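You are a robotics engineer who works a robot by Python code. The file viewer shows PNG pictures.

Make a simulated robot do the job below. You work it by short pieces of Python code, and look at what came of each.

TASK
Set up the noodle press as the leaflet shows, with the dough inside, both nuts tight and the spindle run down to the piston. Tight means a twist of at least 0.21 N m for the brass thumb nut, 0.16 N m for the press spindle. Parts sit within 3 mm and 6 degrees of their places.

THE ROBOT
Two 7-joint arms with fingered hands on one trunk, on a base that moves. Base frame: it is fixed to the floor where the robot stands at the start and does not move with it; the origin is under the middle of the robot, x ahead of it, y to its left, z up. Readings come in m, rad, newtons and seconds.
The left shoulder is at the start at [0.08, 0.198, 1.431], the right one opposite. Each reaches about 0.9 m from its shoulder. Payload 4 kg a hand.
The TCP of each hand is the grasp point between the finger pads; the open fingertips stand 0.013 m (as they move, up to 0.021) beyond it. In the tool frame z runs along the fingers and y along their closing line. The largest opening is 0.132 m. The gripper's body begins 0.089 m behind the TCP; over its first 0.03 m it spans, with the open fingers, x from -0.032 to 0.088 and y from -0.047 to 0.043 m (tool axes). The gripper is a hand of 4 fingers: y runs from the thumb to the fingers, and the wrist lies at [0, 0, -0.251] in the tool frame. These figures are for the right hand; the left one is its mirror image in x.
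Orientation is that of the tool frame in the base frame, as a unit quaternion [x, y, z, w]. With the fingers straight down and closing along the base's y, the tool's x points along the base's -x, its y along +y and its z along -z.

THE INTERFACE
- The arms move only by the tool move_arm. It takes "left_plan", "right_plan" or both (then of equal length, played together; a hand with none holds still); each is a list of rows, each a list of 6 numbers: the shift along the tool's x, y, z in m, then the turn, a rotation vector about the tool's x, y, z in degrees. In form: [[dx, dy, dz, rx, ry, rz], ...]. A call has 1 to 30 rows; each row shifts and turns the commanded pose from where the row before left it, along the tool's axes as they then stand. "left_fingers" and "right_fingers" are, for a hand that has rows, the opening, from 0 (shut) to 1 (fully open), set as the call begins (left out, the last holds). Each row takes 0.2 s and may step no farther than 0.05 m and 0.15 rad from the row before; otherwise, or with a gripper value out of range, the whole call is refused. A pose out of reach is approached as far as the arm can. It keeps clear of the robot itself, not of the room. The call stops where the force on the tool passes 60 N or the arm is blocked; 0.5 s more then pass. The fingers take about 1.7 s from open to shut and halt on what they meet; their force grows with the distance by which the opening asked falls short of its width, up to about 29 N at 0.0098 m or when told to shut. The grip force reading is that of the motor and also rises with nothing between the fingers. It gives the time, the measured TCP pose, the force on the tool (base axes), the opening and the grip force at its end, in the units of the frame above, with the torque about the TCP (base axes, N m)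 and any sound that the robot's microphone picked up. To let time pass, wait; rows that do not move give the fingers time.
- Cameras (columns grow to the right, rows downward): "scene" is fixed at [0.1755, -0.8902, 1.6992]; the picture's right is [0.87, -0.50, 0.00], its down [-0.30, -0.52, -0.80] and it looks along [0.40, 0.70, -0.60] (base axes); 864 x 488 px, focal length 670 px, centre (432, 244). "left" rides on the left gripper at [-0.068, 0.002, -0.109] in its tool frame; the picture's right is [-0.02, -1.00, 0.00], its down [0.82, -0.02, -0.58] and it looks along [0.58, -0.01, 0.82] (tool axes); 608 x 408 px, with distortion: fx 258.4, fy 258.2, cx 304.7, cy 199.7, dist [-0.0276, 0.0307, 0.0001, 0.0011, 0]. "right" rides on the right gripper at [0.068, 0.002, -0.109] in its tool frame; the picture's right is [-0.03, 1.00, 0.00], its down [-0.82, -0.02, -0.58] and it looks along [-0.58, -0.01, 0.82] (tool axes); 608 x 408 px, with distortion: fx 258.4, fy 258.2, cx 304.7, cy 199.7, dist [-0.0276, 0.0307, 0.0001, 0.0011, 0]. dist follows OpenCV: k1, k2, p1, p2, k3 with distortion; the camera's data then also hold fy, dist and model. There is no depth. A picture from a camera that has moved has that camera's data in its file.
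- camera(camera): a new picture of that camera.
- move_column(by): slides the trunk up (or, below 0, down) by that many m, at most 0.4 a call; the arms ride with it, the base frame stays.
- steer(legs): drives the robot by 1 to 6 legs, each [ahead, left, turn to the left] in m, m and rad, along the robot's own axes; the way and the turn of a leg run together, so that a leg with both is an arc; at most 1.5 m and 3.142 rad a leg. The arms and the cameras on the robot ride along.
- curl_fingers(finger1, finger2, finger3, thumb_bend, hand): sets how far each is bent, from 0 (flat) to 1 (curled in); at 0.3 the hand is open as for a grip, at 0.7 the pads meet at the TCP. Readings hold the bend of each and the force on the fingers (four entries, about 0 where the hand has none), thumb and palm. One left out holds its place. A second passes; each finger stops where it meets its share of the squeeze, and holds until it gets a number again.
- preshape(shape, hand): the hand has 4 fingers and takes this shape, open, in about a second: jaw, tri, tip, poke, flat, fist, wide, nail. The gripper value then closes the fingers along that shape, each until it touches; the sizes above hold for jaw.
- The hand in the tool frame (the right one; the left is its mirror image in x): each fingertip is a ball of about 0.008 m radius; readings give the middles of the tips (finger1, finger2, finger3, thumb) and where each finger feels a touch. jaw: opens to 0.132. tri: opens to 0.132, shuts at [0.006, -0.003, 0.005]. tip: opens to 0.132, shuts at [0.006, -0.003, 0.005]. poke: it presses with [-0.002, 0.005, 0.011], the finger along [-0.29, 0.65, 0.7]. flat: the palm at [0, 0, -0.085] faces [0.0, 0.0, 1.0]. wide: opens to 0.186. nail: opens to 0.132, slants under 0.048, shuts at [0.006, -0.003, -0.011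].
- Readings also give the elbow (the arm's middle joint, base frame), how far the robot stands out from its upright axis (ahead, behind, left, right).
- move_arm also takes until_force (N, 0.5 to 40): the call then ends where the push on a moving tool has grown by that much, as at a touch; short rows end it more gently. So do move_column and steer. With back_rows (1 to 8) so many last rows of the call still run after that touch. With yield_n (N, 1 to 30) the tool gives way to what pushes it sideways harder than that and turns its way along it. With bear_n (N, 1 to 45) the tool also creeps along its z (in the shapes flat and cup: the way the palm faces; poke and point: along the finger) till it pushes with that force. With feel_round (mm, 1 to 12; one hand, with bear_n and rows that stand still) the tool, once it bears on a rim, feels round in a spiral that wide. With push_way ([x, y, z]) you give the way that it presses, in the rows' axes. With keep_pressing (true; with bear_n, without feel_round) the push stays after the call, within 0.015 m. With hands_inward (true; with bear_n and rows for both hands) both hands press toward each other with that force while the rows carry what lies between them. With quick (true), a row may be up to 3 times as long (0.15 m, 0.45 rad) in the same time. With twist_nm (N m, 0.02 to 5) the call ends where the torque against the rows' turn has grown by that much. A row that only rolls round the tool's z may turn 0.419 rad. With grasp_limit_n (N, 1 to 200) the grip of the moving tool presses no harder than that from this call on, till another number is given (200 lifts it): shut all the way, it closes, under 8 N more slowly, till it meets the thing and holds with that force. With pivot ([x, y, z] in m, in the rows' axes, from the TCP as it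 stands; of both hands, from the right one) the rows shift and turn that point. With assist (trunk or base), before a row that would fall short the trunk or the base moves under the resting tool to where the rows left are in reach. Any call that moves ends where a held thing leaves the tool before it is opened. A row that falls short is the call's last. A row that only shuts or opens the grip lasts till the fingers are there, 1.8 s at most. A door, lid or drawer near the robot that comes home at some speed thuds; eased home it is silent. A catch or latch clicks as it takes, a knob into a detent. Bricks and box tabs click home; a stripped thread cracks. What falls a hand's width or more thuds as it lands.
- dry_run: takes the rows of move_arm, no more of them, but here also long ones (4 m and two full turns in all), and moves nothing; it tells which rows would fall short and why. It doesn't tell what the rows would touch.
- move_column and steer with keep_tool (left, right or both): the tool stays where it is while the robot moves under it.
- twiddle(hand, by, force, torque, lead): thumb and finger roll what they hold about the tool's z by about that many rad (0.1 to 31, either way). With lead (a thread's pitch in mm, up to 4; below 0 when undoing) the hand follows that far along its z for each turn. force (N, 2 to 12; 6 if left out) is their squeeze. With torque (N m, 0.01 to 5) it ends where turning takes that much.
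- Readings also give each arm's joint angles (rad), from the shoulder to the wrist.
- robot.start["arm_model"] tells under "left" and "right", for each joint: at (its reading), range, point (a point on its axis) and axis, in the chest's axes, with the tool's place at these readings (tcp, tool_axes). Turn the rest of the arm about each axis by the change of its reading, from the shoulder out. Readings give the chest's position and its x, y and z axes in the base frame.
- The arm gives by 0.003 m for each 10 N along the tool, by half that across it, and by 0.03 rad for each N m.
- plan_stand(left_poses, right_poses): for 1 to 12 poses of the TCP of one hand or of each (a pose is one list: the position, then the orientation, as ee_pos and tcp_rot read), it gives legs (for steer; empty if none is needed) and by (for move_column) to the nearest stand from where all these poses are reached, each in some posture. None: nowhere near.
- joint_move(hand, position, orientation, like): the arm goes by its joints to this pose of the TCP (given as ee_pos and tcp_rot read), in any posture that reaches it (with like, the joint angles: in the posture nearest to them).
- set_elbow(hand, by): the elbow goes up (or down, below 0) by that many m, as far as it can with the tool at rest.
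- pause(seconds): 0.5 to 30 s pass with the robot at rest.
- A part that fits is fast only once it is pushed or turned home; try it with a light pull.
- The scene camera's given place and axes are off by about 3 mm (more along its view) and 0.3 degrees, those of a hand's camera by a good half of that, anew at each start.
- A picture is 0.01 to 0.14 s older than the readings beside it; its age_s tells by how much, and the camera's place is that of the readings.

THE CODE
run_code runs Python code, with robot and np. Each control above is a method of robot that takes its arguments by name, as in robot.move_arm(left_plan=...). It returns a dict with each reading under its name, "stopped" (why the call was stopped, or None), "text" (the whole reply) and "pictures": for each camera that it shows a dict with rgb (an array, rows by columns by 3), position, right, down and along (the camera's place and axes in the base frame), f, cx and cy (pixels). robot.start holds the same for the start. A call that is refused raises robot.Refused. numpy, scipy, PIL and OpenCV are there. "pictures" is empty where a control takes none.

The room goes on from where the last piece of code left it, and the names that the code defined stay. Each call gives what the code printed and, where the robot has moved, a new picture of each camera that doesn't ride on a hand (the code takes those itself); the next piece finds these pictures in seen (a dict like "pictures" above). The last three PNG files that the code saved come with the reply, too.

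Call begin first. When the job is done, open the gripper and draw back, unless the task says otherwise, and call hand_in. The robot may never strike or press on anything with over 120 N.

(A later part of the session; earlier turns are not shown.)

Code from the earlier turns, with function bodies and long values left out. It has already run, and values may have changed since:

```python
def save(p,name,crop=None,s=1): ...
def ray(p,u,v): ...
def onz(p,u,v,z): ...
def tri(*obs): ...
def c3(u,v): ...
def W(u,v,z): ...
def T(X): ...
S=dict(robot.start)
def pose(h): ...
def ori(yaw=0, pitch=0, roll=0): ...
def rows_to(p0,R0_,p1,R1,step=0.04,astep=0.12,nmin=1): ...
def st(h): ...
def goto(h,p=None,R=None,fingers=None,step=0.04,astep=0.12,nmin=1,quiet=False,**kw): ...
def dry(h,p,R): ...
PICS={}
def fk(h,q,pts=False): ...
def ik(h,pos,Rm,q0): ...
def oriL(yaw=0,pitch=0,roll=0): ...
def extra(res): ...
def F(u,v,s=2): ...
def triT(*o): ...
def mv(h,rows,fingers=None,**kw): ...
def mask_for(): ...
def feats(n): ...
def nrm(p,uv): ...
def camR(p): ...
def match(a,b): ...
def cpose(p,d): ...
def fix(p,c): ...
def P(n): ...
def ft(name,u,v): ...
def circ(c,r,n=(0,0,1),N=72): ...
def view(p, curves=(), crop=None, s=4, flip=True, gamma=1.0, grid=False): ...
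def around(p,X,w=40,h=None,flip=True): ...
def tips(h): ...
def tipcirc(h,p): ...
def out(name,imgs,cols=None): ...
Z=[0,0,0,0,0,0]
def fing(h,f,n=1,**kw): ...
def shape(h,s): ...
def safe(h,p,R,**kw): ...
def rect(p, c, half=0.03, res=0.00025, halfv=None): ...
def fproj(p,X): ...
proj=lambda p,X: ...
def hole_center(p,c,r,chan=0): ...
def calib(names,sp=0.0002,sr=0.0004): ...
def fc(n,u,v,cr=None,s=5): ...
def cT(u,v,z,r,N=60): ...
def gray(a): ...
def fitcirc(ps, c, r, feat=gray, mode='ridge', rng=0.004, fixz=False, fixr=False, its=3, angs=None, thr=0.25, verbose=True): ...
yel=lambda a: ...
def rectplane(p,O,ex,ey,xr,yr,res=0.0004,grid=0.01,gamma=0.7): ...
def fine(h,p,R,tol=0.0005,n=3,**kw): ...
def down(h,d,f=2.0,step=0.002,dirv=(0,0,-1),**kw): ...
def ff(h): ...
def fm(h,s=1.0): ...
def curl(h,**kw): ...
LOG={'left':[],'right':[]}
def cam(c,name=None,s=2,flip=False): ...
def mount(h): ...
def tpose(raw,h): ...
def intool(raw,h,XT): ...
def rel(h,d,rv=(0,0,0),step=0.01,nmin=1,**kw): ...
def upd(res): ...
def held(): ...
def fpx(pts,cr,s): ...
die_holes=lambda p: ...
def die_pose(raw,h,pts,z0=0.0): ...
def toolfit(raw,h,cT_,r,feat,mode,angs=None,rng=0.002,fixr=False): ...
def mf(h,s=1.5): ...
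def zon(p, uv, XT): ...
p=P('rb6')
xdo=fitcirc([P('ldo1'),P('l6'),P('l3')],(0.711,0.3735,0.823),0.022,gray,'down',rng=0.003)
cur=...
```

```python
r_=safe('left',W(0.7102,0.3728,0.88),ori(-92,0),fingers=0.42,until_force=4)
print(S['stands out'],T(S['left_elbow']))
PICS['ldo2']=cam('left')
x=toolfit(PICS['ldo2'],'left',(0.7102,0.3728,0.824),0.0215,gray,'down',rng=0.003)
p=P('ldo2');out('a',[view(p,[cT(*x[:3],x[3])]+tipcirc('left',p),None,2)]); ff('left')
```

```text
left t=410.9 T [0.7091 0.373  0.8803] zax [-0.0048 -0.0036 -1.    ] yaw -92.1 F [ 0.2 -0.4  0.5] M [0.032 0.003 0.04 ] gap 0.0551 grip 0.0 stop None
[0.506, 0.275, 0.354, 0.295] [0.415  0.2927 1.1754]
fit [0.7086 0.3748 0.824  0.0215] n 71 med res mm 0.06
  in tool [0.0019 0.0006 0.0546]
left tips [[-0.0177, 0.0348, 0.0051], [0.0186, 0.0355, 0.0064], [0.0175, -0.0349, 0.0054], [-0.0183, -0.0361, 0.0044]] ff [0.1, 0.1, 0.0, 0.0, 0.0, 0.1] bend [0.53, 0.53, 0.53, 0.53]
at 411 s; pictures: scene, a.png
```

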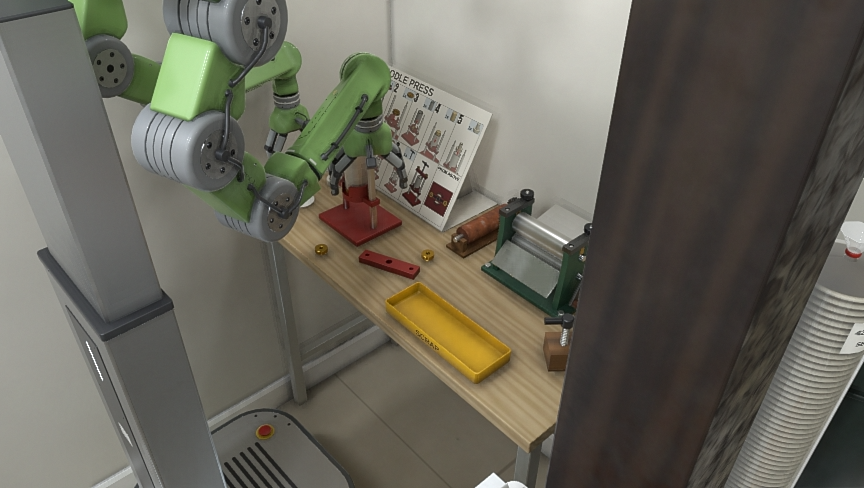

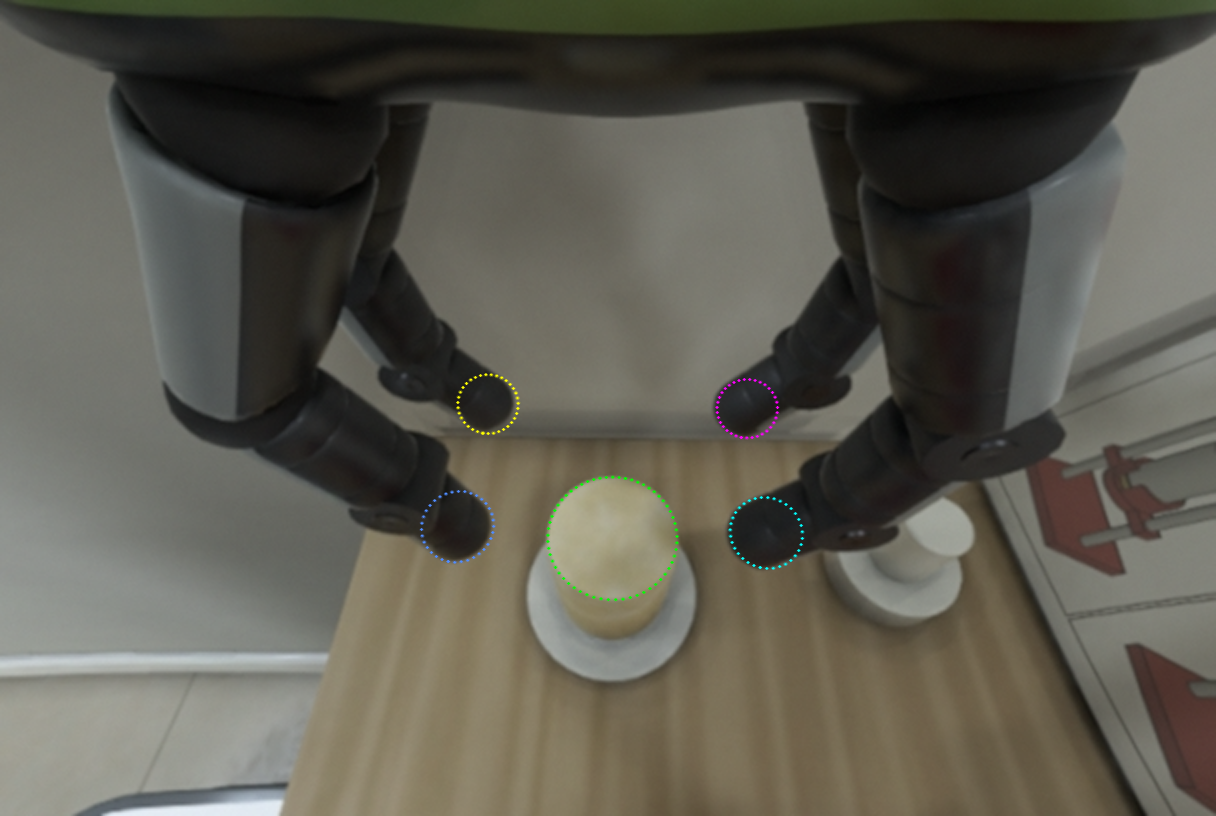

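```python
rel('left',[0.0012,0.0005,0])
res=down('left',0.059,3.0,0.004); print(S['stands out'])
res=mv('left',[Z]*3,0.0,grasp_limit_n=6); st('left'); ff('left');print(S['left_touch'])
rel('left',[0,0,-0.012],step=0.003); mf('left',2); ff('left');print(S['left_touch'])
PICS['ldo3']=cam('left'); PICS['rdo3']=cam('right'); out('a',[view(P('ldo3'),[],(180,100,440,340),3),view(P('rdo3'),[],(170,110,290,230),6)])
```

```text
left t=411.6 T [0.7101 0.3738 0.8811] zax [-0.0036 -0.0052 -1.    ] yaw -92.1 F [ 0.4 -0.2 -0.6] M [ 0.017 -0.014  0.01 ] gap 0.0551 grip 0.0 stop None
left t=415.1 T [0.7106 0.3743 0.8227] zax [-0.0036 -0.0052 -1.    ] yaw -92.1 F [0.  0.1 0.4] M [-0.007  0.012 -0.01 ] gap 0.0551 grip 0.0 stop None
[0.507, 0.275, 0.353, 0.295]
left t=417.6 T [0.7095 0.374  0.8202] zax [-0.0036 -0.0052 -1.    ] yaw -92.1 F [-0.1 -0.1 -0.5] M [ 0.    -0.041 -0.02 ] gap 0.0256 grip 5.7 stop None
left tips [[-0.0178, 0.0195, 0.0045], [0.0174, 0.0197, 0.0047], [0.0179, -0.0207, 0.0057], [-0.0185, -0.0198, 0.0054]] ff [4.7, 5.8, 4.9, 0.0, 4.8, 0.1] bend [0.63, 0.63, 0.63, 0.62]
[[-0.0151, 0.0168, 0.0051], [0.0153, 0.0149, 0.0054], [0.0133, -0.0162, 0.005], [-0.0161, -0.0155, 0.0046]]
left t=418.9 T [0.709  0.3742 0.8342] zax [-0.0036 -0.0052 -1.    ] yaw -91.7 F [ 0.  -0.3 -1.4] M [0.026 0.025 0.02 ] gap 0.0256 grip 6.1 stop None
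mean F(T) [ 0.19 -0.09 -1.15] M [ 0.012  0.007 -0.01 ]
left tips [[-0.0178, 0.0195, 0.0045], [0.0174, 0.0197, 0.0047], [0.0179, -0.0207, 0.0057], [-0.0185, -0.0198, 0.0054]] ff [4.8, 5.8, 4.9, 0.1, 4.8, 0.0] bend [0.63, 0.63, 0.63, 0.62]
[[-0.0153, 0.0159, 0.0052], [0.0148, 0.0144, 0.0051], [0.0136, -0.0163, 0.0046], [-0.0147, -0.0158, 0.0035]]
at 421 s; pictures: scene, a.png
```

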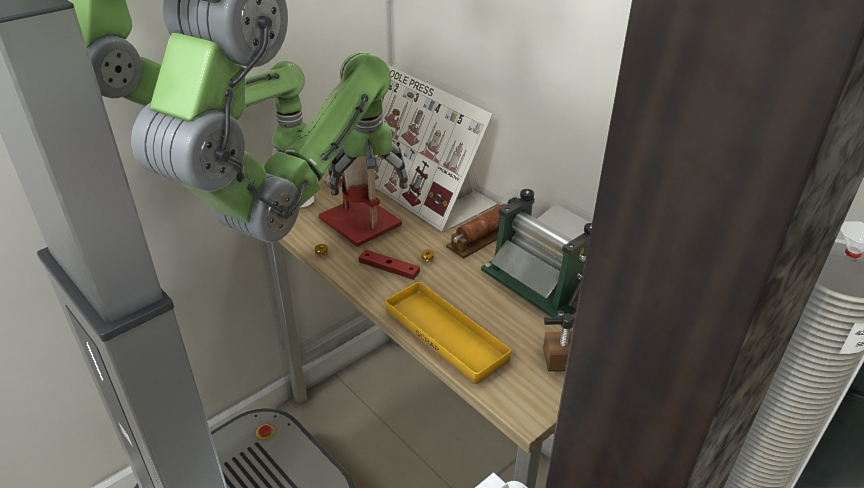

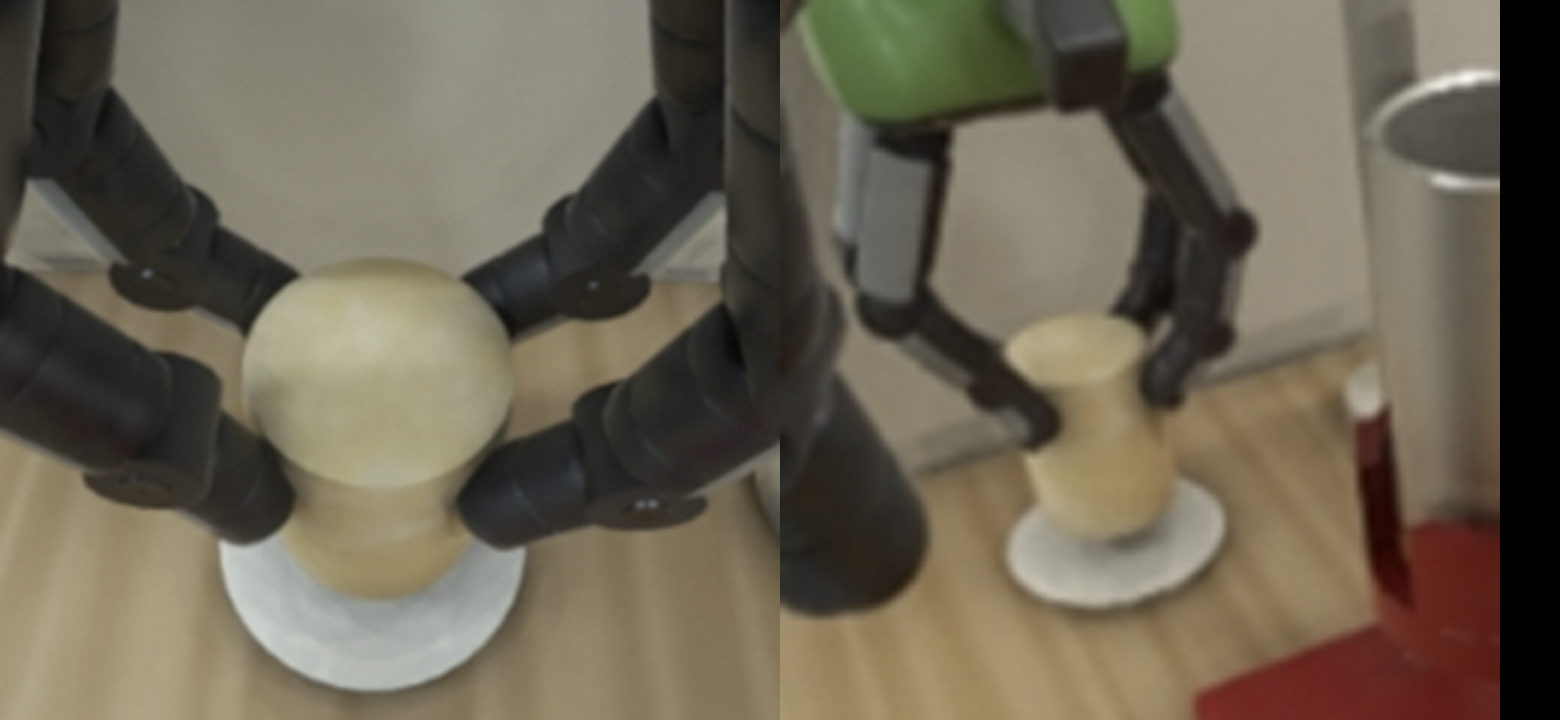

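```python
def heldL():
    t_=S['left_touch']; return t_ is not None and sum(x is not None for x in t_)>=2 and not S['stopped']
BU,BV,BZ=0.7645,0.1938,0.961
for tgt,stp in(((0.71,0.368,0.90),0.012),((0.76,0.35,1.09),0.02),((BU,BV,1.09),0.015),((BU,BV,1.03),0.01)):
    r_=safe('left',W(*tgt),ori(-92),step=stp); cam('left')
    if r_ is None or not heldL(): break
ff('left')
PICS['ldo4']=cam('left'); PICS['rdo4']=cam('right')
print(intool(PICS['ldo4'],'left',(BU,BV,BZ)))
cur=[cT(BU,BV,BZ,0.0273)]
out('a',[view(P('ldo4'),cur,(200,140,420,360),3),view(P('rdo4'),cur,(230,40,350,170),6)])
```

```text
left t=422.5 T [0.7109 0.3677 0.9007] zax [ 0.0076  0.0032 -1.    ] yaw -92.2 F [ 1.3  0.2 -1.6] M [0.024 0.015 0.01 ] gap 0.0251 grip 6.2 stop None
left t=425.1 T [0.7631 0.3503 1.089 ] zax [-0.002 -0.004 -1.   ] yaw -92.1 F [ 0.5  1.  -1.4] M [ 0.02  -0.046 -0.03 ] gap 0.0252 grip 5.6 stop None
left t=428.6 T [0.7624 0.1932 1.0902] zax [-0.0044 -0.0008 -1.    ] yaw -91.9 F [ 0.4 -1.  -1. ] M [-0.029  0.007 -0.01 ] gap 0.0251 grip 5.9 stop None
left t=430.5 T [0.7651 0.1938 1.029 ] zax [-0.0004  0.0072 -1.    ] yaw -92.1 F [-0.7 -0.3  0. ] M [ 0.034  0.012 -0.01 ] gap 0.0251 grip 6.4 stop None
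left tips [[-0.0178, 0.0195, 0.0045], [0.0174, 0.0197, 0.0047], [0.0179, -0.0207, 0.0057], [-0.0178, -0.0204, 0.0048]] ff [5.6, 6.3, 6.0, 0.0, 6.4, 0.0] bend [0.63, 0.63, 0.63, 0.62]
[-0.0002  0.0002  0.069 ]
at 430 s; pictures: scene, a.png
```

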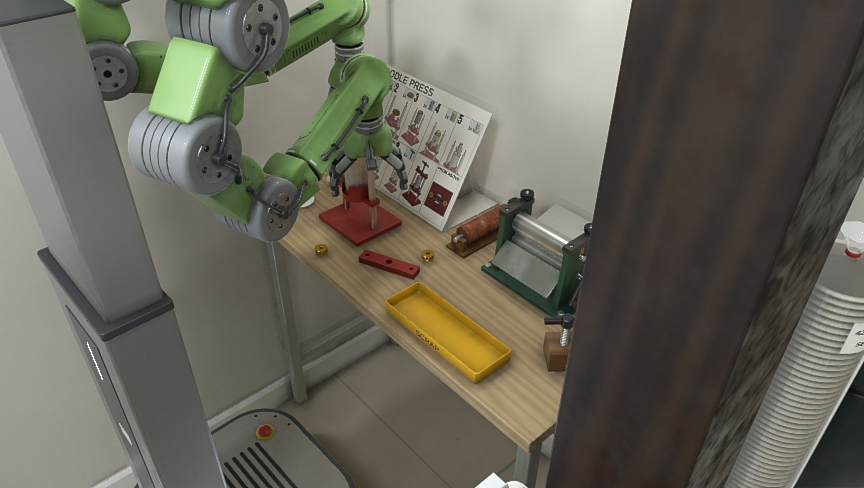

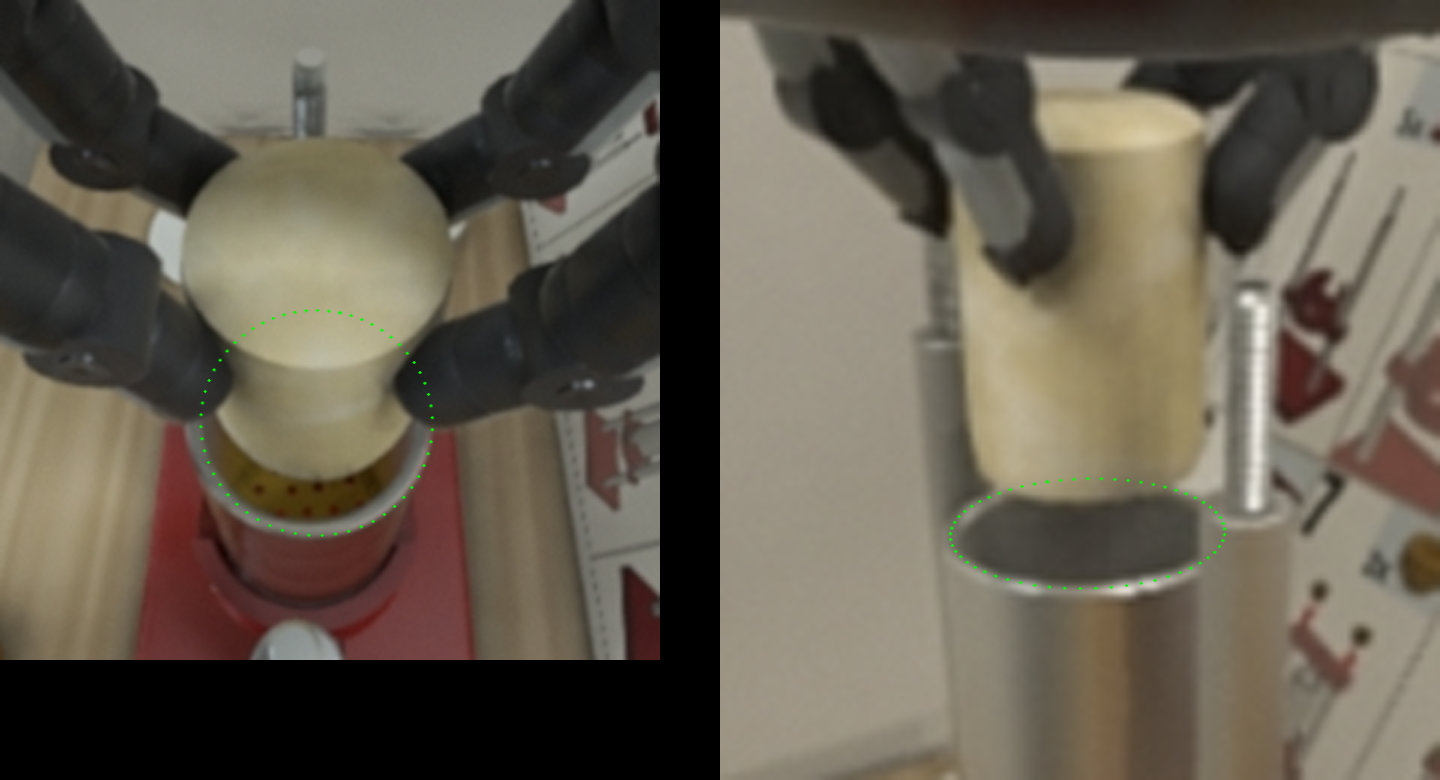

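```python
rel('left',[0,-0.0006,0])
res=down('left',0.058,2.0,0.002); ff('left'); print(S['left_touch'])
ims=[view(fix(cam('right'),'r'),[],(230,40,350,170),5)]
if pose('left')[0][2]<0.98:
    rel('left',[0,0,-0.001])
    res=fing('left',0.36); print(extra(res)); res=upd(robot.pause(seconds=1)); print(extra(res))
    ims.append(view(fix(cam('left'),'l'),[],(200,140,420,360),3))
out('a',ims)
```

```text
left t=430.9 T [0.7649 0.1938 1.0289] zax [-0.0004  0.0072 -1.    ] yaw -92.1 F [ 0.3  0.3 -0.4] M [-0.017  0.014 -0.01 ] gap 0.0251 grip 6.3 stop None
  >> ["stopped in row 28 (left hand): the force on the tool changed by as much as was asked; the commanded pose now lies on the row's line, as far along as the tool got"]
left t=437.1 T [0.765  0.1949 0.9762] zax [-0.0004  0.0072 -1.    ] yaw -92.1 F [-0.7 -0.2 -0.2] M [ 0.005 -0.022 -0.01 ] gap 0.0244 grip 5.5 stop stopped in row 28 (left hand): the force on the tool changed by as much as was asked; the commanded pose now lies on the row's line, as far along as the tool got
left tips [[-0.0178, 0.0195, 0.0045], [0.0174, 0.0197, 0.0047], [0.0179, -0.0207, 0.0057], [-0.0178, -0.0204, 0.0048]] ff [5.8, 6.2, 6.7, 0.0, 6.2, 0.0] bend [0.63, 0.63, 0.63, 0.62]
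[[-0.0145, 0.0149, 0.0054], [0.0151, 0.0154, 0.0064], [0.0157, -0.0158, 0.0069], [-0.0143, -0.0163, 0.0055]]
left t=437.5 T [0.7643 0.1943 0.9766] zax [-0.0004  0.0072 -1.    ] yaw -92.1 F [-0.6 -0.7 -1.3] M [-0.032  0.039 -0.02 ] gap 0.0244 grip 6.4 stop None
["left joints allow a turn about the tool's z of: [4.363, -2.094]", 'stops so far: 1']
['stops so far: 1']
at 440 s; pictures: scene, a.png
```

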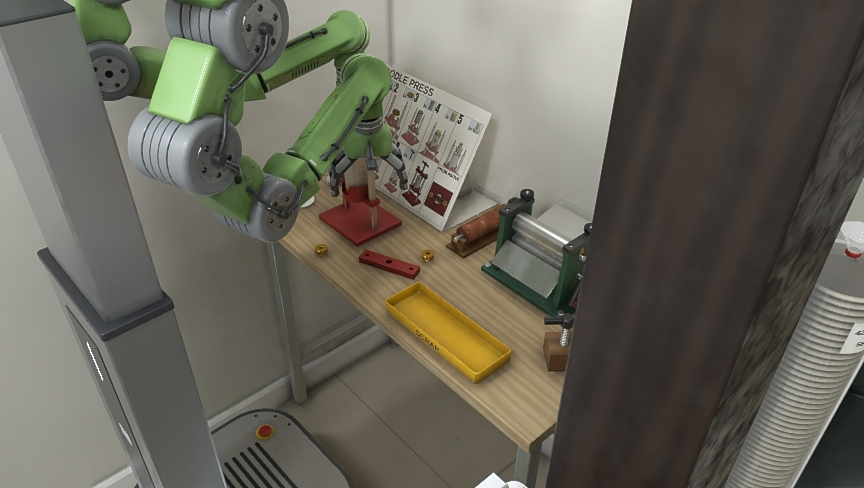

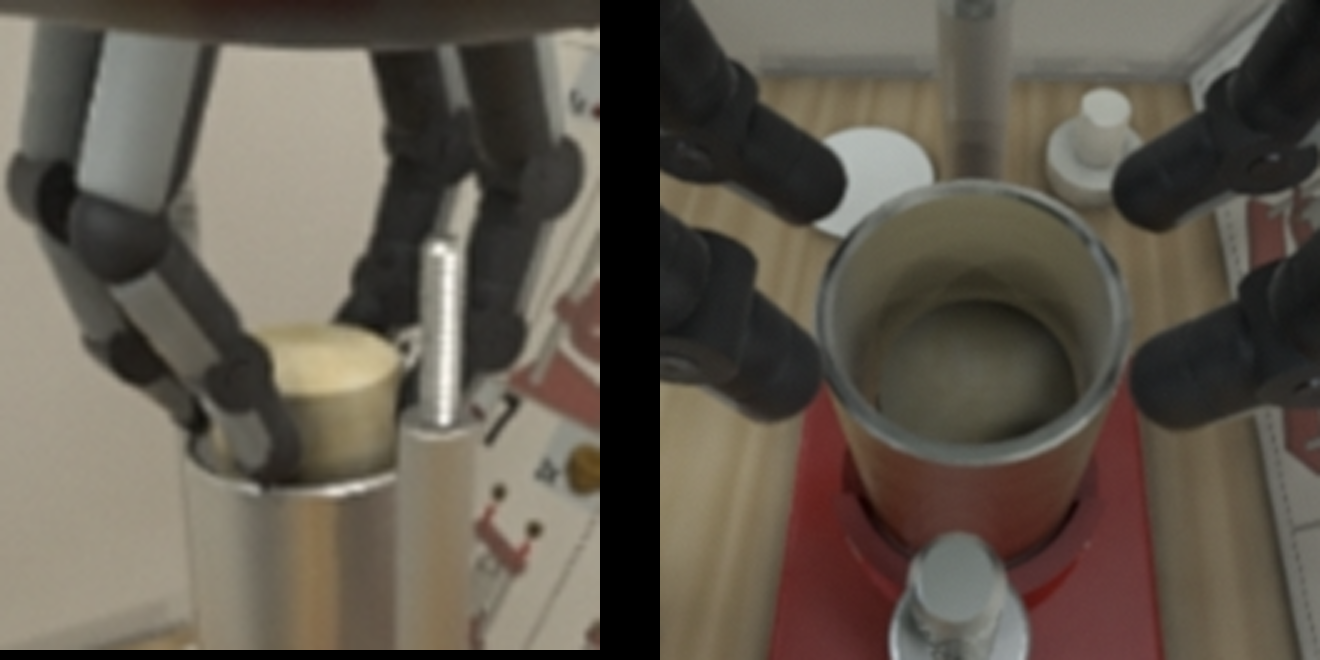

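```python
res=down('left',-0.075,3.0,0.005)
PICS['ldo5']=cam('left')
safe('left',W(0.80,0.355,1.05),ori(-92),fingers=0.32)
r_=safe('left',W(0.8301,0.3635,0.865),ori(-92),until_force=4); print(S['stands out'])
PICS['lp1']=cam('left')
x=toolfit(PICS['lp1'],'left',(0.8301,0.382,0.811),0.0115,gray,'down',rng=0.003)
x2=toolfit(PICS['lp1'],'left',(0.8301,0.382,0.779),0.0245,gray,'down',rng=0.003,angs=np.r_[150:390:4])
p=P('lp1');out('a',[view(p,[cT(*x[:3],x[3]),cT(*x2[:3],x2[3])]+tipcirc('left',p),(190,140,430,340),4),view(P('ldo5'),[cT(BU,BV,0.926,0.0215)],(240,220,370,340),5,gamma=0.6)]); ff('left')
```

```text
left t=443.3 T [0.7633 0.1948 1.0532] zax [-0.0004  0.0072 -1.    ] yaw -92.1 F [ 0.5 -0.1 -0.2] M [ 0.027 -0.017  0.03 ] gap 0.0471 grip 0.1 stop None
left t=444.9 T [0.8012 0.3575 1.0504] zax [ 0.0048 -0.0064 -1.    ] yaw -92.1 F [-0.3 -0.2  1. ] M [ 0.019 -0.005  0.01 ] gap 0.0418 grip 0.2 stop None
left t=453.6 T [0.8299 0.3611 0.8658] zax [-0.004  0.002 -1.   ] yaw -91.9 F [-0.2 -1.4  0.1] M [0.032 0.003 0.03 ] gap 0.0418 grip 0.1 stop None
[0.623, 0.275, 0.342, 0.298]
fit [0.8292 0.3835 0.811  0.012 ] n 67 med res mm 0.06
  in tool [ 0.0212 -0.0001  0.0543]
fit [0.8292 0.3828 0.779  0.0249] n 60 med res mm 0.05
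  in tool [0.0205 0.0001 0.0863]
left tips [[-0.0178, 0.0295, 0.0051], [0.018, 0.0291, 0.0062], [0.0183, -0.0287, 0.0053], [-0.0193, -0.0285, 0.0053]] ff [0.0, 0.1, 0.0, 0.0, 0.0, 0.1] bend [0.57, 0.57, 0.57, 0.57]
at 454 s; pictures: scene, a.png
```

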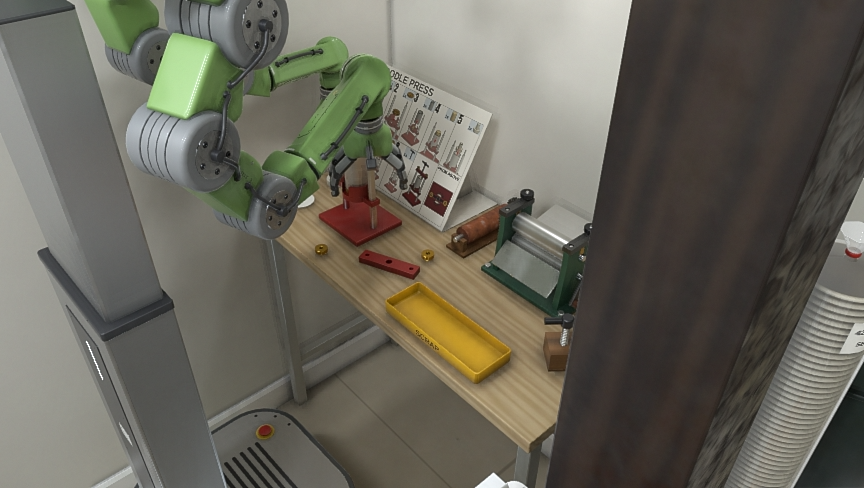

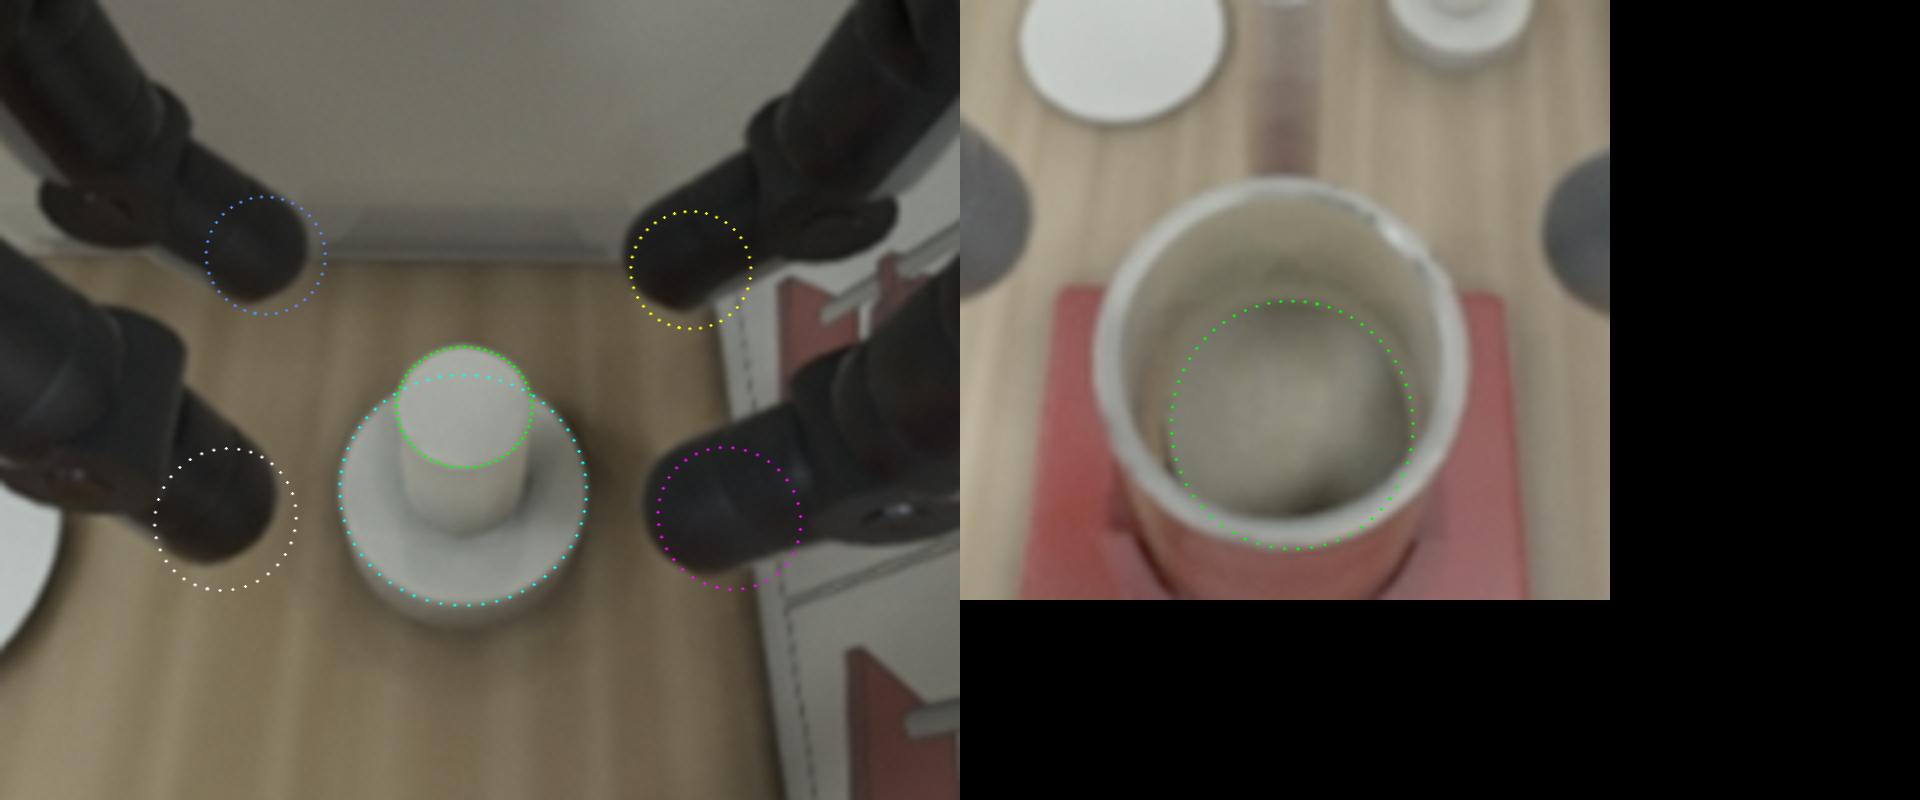

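```python
def tipc(raw,h):
    p=fix(raw,h[0]); p0,R=tpose(raw,h); t_=np.array(S[h+'_fingertips']).copy(); t_[:,0]=np.sign(t_[:,0])*0.018
    return [circ(t,0.008,t-p['position'],36) for t in p0+R.apply(t_)]
rel('left',[0.0028,0,0])
res=down('left',0.057,3.0,0.004); print(S['stands out'])
raw=PICS['lp2']=cam('left'); p=P('lp2')
x=toolfit(raw,'left',(0.8295,0.383,0.811),0.012,gray,'down',rng=0.003)
x2=toolfit(raw,'left',(0.8295,0.383,0.779),0.025,gray,'down',rng=0.003,angs=np.r_[190:350:4])
out('a',[view(p,[cT(*x[:3],x[3]),cT(*x2[:3],x2[3])]+tipc(raw,'left'),(190,120,430,320),5,gamma=0.7)]); ff('left'); print(mount('left'),len(LOG['left']))
```

```text
left t=454.2 T [0.8298 0.3631 0.8649] zax [-0.004  0.002 -1.   ] yaw -91.9 F [-1.3 -1.1 -0.2] M [-0.007  0.012 -0.02 ] gap 0.0418 grip 0.1 stop None
left t=457.7 T [0.828  0.3622 0.8069] zax [-0.004  0.002 -1.   ] yaw -91.9 F [-0.3 -0.4  0. ] M [-0.009 -0.039  0.01 ] gap 0.0418 grip 0.1 stop None
[0.622, 0.275, 0.341, 0.298]
fit [0.8292 0.3835 0.811  0.012 ] n 72 med res mm 0.21
  in tool [ 0.021   0.0012 -0.0031]
fit [0.8292 0.3827 0.779  0.0251] n 38 med res mm 0.07
  in tool [0.0202 0.0013 0.0289]
left tips [[-0.0178, 0.0295, 0.0051], [0.018, 0.0291, 0.0062], [0.0183, -0.0287, 0.0053], [-0.0193, -0.0285, 0.0053]] ff [0.0, 0.0, 0.0, 0.1, 0.1, 0.1] bend [0.57, 0.57, 0.57, 0.57]
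(array([-0.0689,  0.0018, -0.11  ]), Rotation.from_matrix(array([[-0.026 ,  0.8161,  0.5773],
                            [-0.9997, -0.0218, -0.0142],
                            [ 0.001 , -0.5774,  0.8164]]))) 28
at 458 s; pictures: scene, a.png
```

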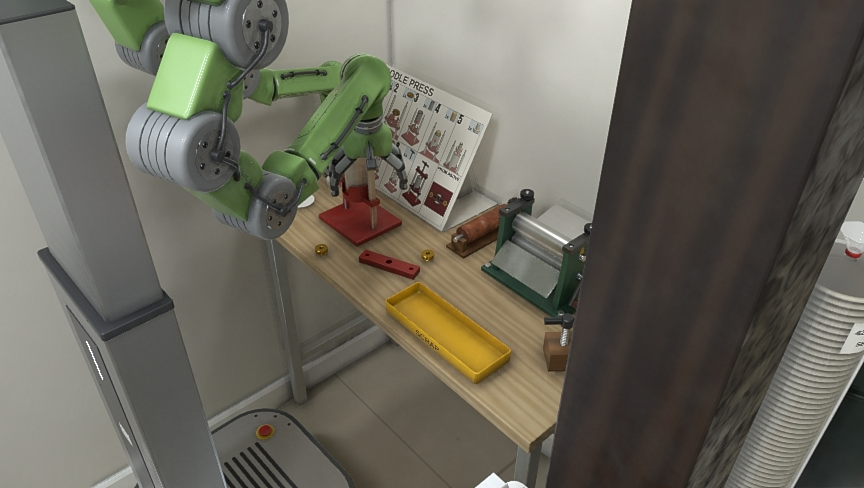

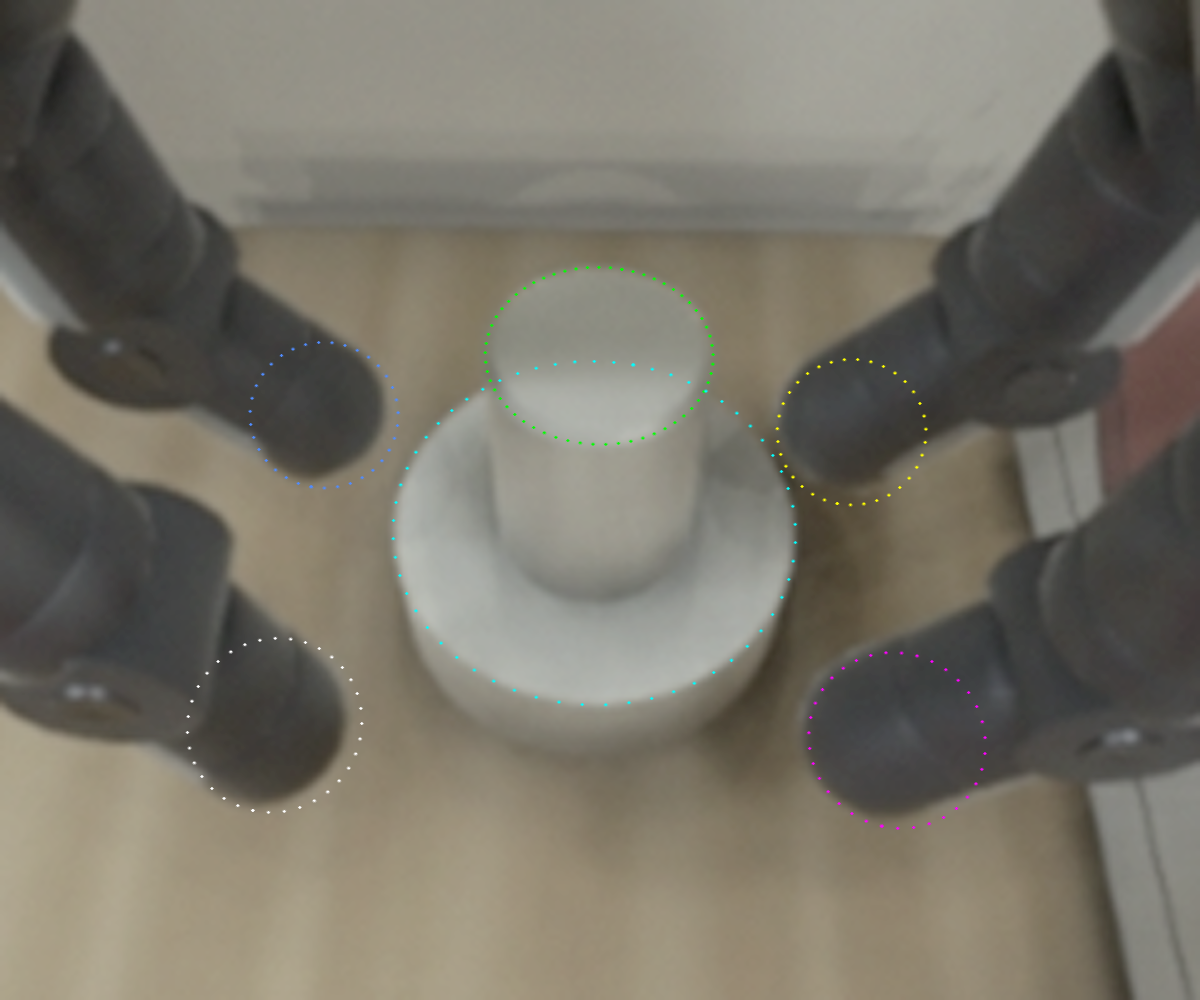

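```python
rel('left',[0.0016,0.0017,0])
res=mv('left',[Z]*3,0.0,grasp_limit_n=9); st('left'); ff('left');print(S['left_touch'])
ims=[view(fix(cam('left'),'l'),[],(190,120,430,320),3,gamma=0.7)]
rel('left',[0,0,-0.008],step=0.003); mf('left',2); ff('left');print(S['left_touch'])
PICS['lp3']=cam('left'); ims.append(view(P('lp3'),[],(190,120,430,320),3,gamma=0.7)); out('a',ims)
```

```text
left t=458.2 T [0.8307 0.3642 0.808 ] zax [-0.0012  0.0016 -1.    ] yaw -91.9 F [-0.1 -0.4 -0.1] M [-0.022 -0.005  0.01 ] gap 0.0418 grip 0.2 stop None
left t=460.6 T [0.8295 0.3645 0.807 ] zax [-0.004  0.002 -1.   ] yaw -91.9 F [-0.1  0.1 -1.5] M [-0.019  0.005 -0.02 ] gap 0.0062 grip 9.0 stop None
left tips [[-0.0181, 0.006, 0.0041], [0.0181, 0.0165, 0.0047], [0.0174, -0.0168, 0.0053], [-0.0186, -0.0055, 0.0045]] ff [0.0, 7.9, 7.9, 0.0, 0.0, 0.1] bend [0.71, 0.64, 0.64, 0.72]
[None, [0.018, 0.0118, 0.0051], [0.019, -0.0115, 0.0042], None]
left t=462.5 T [0.829  0.3649 0.8163] zax [-0.004  0.002 -1.   ] yaw -91.9 F [ 0.1  0.2 -1. ] M [ 0.007 -0.012  0.01 ] gap 0.0062 grip 8.9 stop None
mean F(T) [ 0.02  0.01 -0.47] M [0.002 0.01  0.02 ]
left tips [[-0.0181, 0.006, 0.0041], [0.0181, 0.0165, 0.0047], [0.0174, -0.0168, 0.0053], [-0.0186, -0.0055, 0.0045]] ff [0.0, 7.9, 7.9, 0.0, 0.0, 0.0] bend [0.71, 0.64, 0.64, 0.72]
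[None, [0.0179, 0.0118, 0.005], [0.0189, -0.0122, 0.0053], None]
at 466 s; pictures: scene, a.png
```

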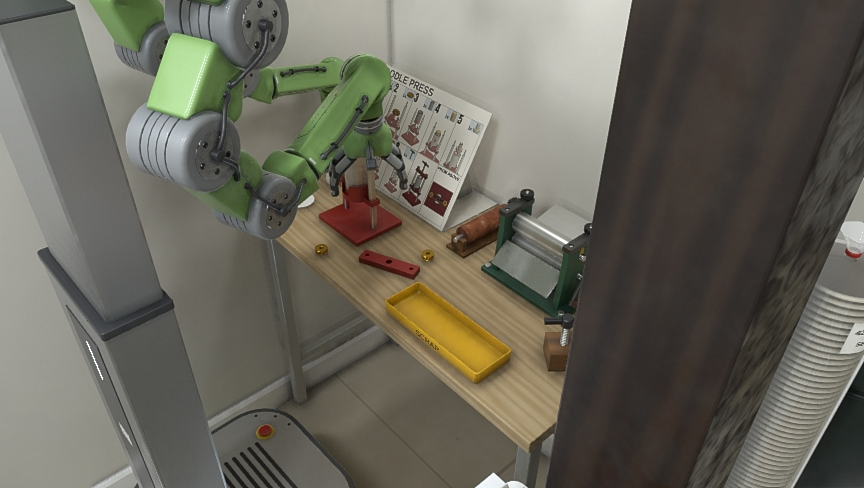

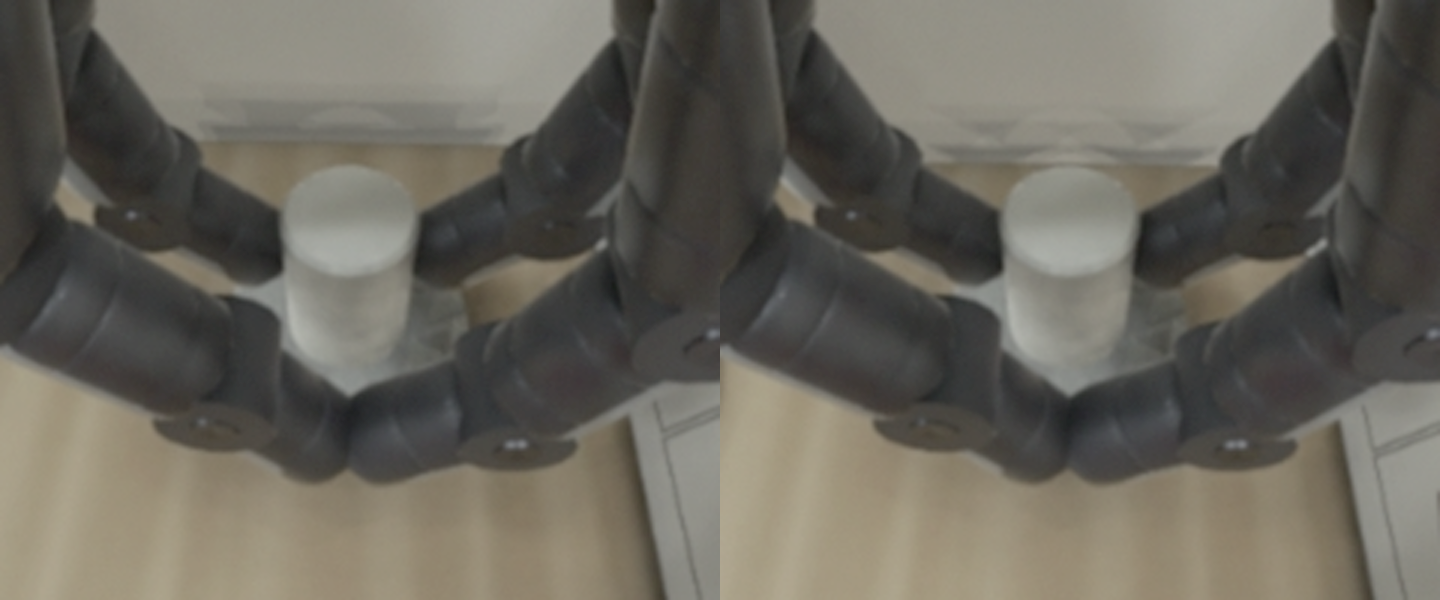

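```python
for i in range(3):
    res=curl('left',finger1=0.47,thumb_bend=0.47)
    t_=np.array(S['left_fingertips'])
    if t_[0,1]>0.04 and t_[3,1]<-0.04: break
mf('left',2); ff('left')
raw=PICS['lp4']=cam('left'); p=P('lp4'); p0,R=tpose(raw,'left')
c=T(p0+R.apply([0.019,0,-0.003]))
x=toolfit(raw,'left',c,0.012,gray,'down',rng=0.003)
x2=toolfit(raw,'left',c-[0,0,0.032],0.025,gray,'down',rng=0.003,angs=np.r_[190:350:4])
out('a',[view(p,[cT(*x[:3],x[3]),cT(*x2[:3],x2[3])],(190,120,430,320),5,gamma=0.7)])
```

```text
left tips [[-0.0178, 0.0143, 0.0045], [0.0179, 0.0181, 0.0051], [0.0179, -0.0184, 0.0048], [-0.0183, -0.0229, 0.0061]] ff [0.1, 3.7, 3.7, 0.0, 0.0, 0.0] bend [0.66, 0.64, 0.64, 0.62]
 touch [None, [0.0182, 0.012, 0.0055], [0.02, -0.0121, 0.005], None] None []
left tips [[-0.0182, 0.0273, 0.0055], [0.0179, 0.0181, 0.0051], [0.0179, -0.0184, 0.0048], [-0.0193, -0.0416, 0.0061]] ff [0.0, 3.6, 3.6, 0.1, 0.0, 0.1] bend [0.58, 0.64, 0.64, 0.49]
 touch [None, [0.0181, 0.0111, 0.0051], [0.02, -0.012, 0.0048], None] None []
left tips [[-0.0181, 0.0381, 0.0069], [0.0179, 0.0181, 0.0051], [0.0179, -0.0184, 0.0048], [-0.019, -0.0445, 0.0059]] ff [0.1, 3.7, 3.8, 0.1, 0.1, 0.1] bend [0.52, 0.64, 0.64, 0.48]
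 touch [None, [0.0179, 0.0113, 0.0051], [0.0192, -0.0117, 0.0048], None] None []
mean F(T) [-0.22 -0.05  0.  ] M [-0.029  0.007 -0.01 ]
left tips [[-0.0184, 0.0393, 0.0055], [0.0179, 0.0181, 0.0051], [0.0179, -0.0184, 0.0048], [-0.019, -0.0445, 0.0059]] ff [0.0, 3.6, 3.7, 0.0, 0.0, 0.0] bend [0.51, 0.64, 0.64, 0.48]
fit [0.8291 0.3848 0.8177 0.0121] n 71 med res mm 0.16
  in tool [ 0.0191 -0.0005 -0.003 ]
fit [0.829  0.3842 0.7857 0.025 ] n 38 med res mm 0.08
  in tool [ 0.0185 -0.0005  0.029 ]
at 473 s; pictures: scene, a.png
```

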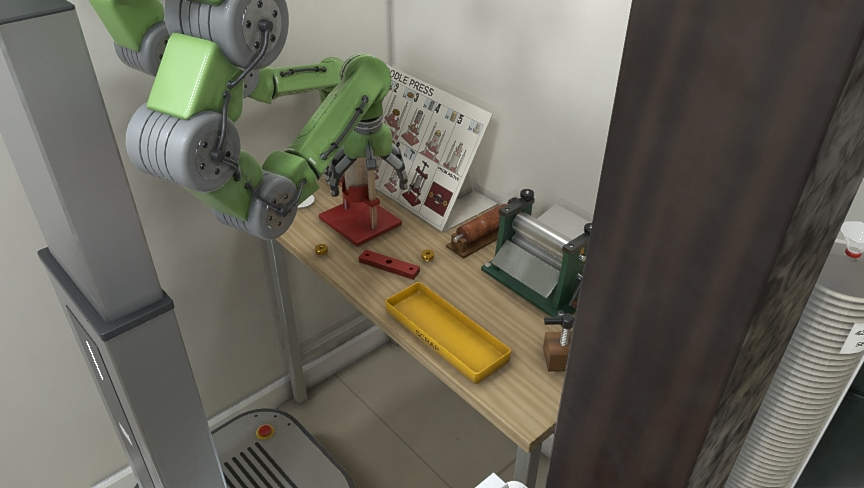

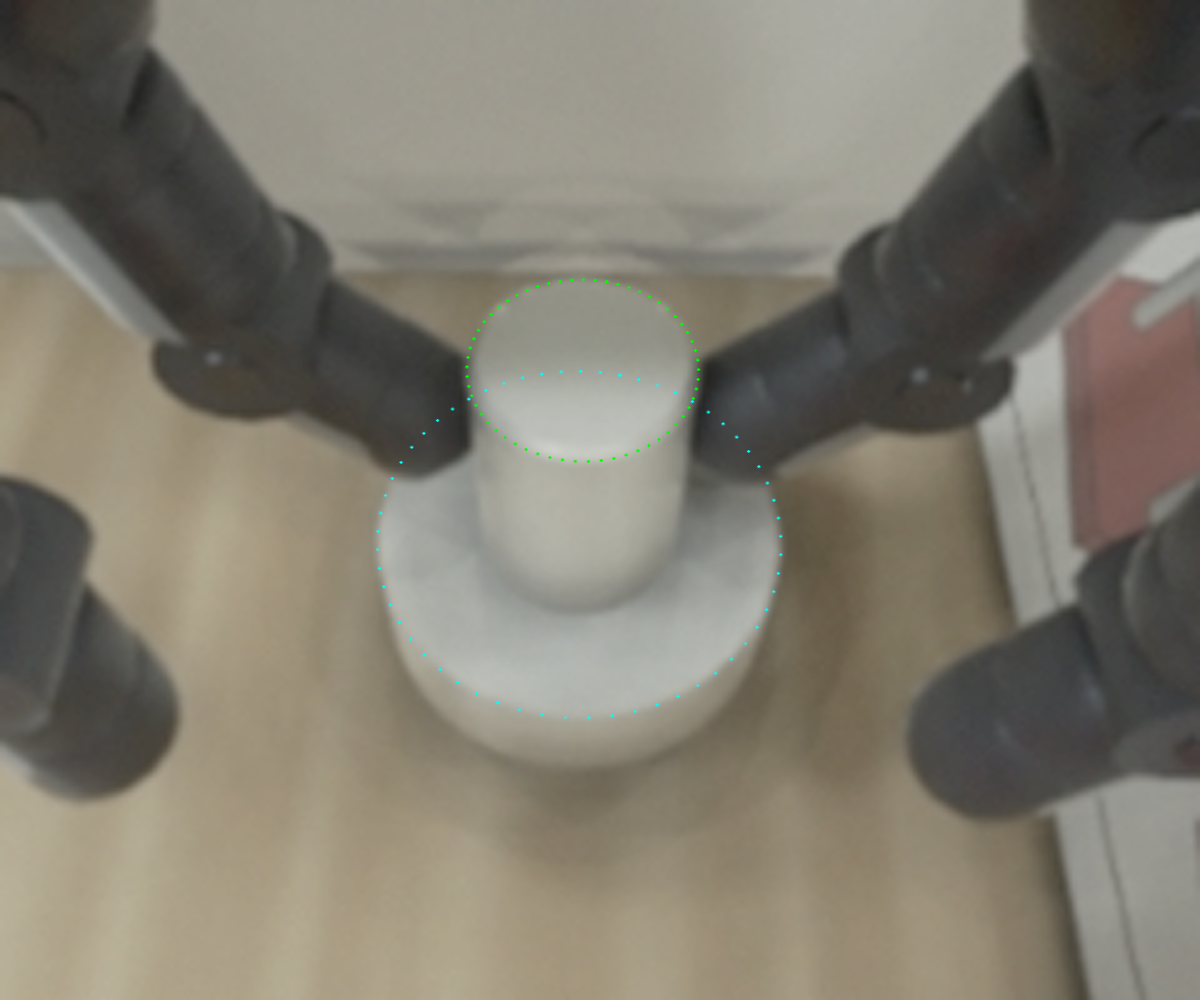

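```python
PO=np.array([0.0187,-0.0005,0])
tg=W(BU,BV,0)-ori(-92).apply(PO); tg=T(tg); print(tg)
for tgt,stp in(((0.825,0.36,0.88),0.01),((0.80,0.35,1.08),0.02),((tg[0],tg[1],1.08),0.015),((tg[0],tg[1],1.018),0.01)):
    r_=safe('left',W(*tgt),ori(-92),step=stp); cam('left')
    if r_ is None or not heldL(): break
ff('left')
raw=PICS['lp5']=cam('left'); PICS['rp5']=cam('right'); p=P('lp5'); p0,R=tpose(raw,'left')
xb=toolfit(raw,'left',(BU,BV,BZ),0.0273,gray,'ridge',rng=0.003,angs=np.r_[185:355:4])
c=T(p0+R.apply([0.019,0,-0.003]))
x=toolfit(raw,'left',c,0.012,gray,'down',rng=0.003)
x2=toolfit(raw,'left',c-[0,0,0.032],0.025,gray,'down',rng=0.002,angs=np.r_[190:350:4])
cur=[cT(*xb[:3],xb[3]),cT(*x2[:3],x2[3]),cT(*x2[:2],x2[2]-0.017,x2[3])]
out('a',[view(p,cur,(230,160,390,320),5,gamma=0.7),view(P('rp5'),cur,(230,40,350,170),6)])
```

```text
[0.7643 0.1751 0.    ]
left t=474.6 T [0.8255 0.3598 0.8795] zax [-0.0012  0.0016 -1.    ] yaw -91.9 F [ 0.   0.1 -0.7] M [-0.014 -0.017  0.   ] gap 0.0695 grip 3.6 stop None
left t=477.3 T [0.8004 0.3508 1.0789] zax [-0.0016 -0.0012 -1.    ] yaw -92.0 F [-0.1  0.  -0.7] M [0.019 0.037 0.   ] gap 0.0695 grip 3.9 stop None
left t=480.2 T [0.7637 0.1753 1.0795] zax [-0.0028  0.0004 -1.    ] yaw -92.0 F [ 0.6 -0.5 -0.4] M [-0.026 -0.025  0.   ] gap 0.0695 grip 4.2 stop None
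left t=482.1 T [0.7637 0.1741 1.0182] zax [ 0.0088  0.0017 -1.    ] yaw -92.1 F [ 0.  -0.7 -0.9] M [-0.012 -0.007 -0.02 ] gap 0.0695 grip 3.5 stop None
left tips [[-0.0184, 0.0393, 0.0055], [0.0179, 0.0181, 0.0051], [0.0179, -0.0184, 0.0048], [-0.019, -0.0445, 0.0059]] ff [0.0, 3.6, 3.6, 0.0, 0.1, 0.0] bend [0.51, 0.64, 0.64, 0.48]
fit [0.7627 0.1955 0.961  0.0287] n 34 med res mm 0.12
  in tool [ 0.0215 -0.0026  0.0586]
fit [0.7642 0.1931 1.0226 0.0122] n 58 med res mm 0.24
  in tool [ 0.0193 -0.0005 -0.003 ]
fit [0.7646 0.1929 0.9906 0.0255] n 32 med res mm 0.09
  in tool [ 0.019  -0.0003  0.029 ]
at 482 s; pictures: scene, a.png
```

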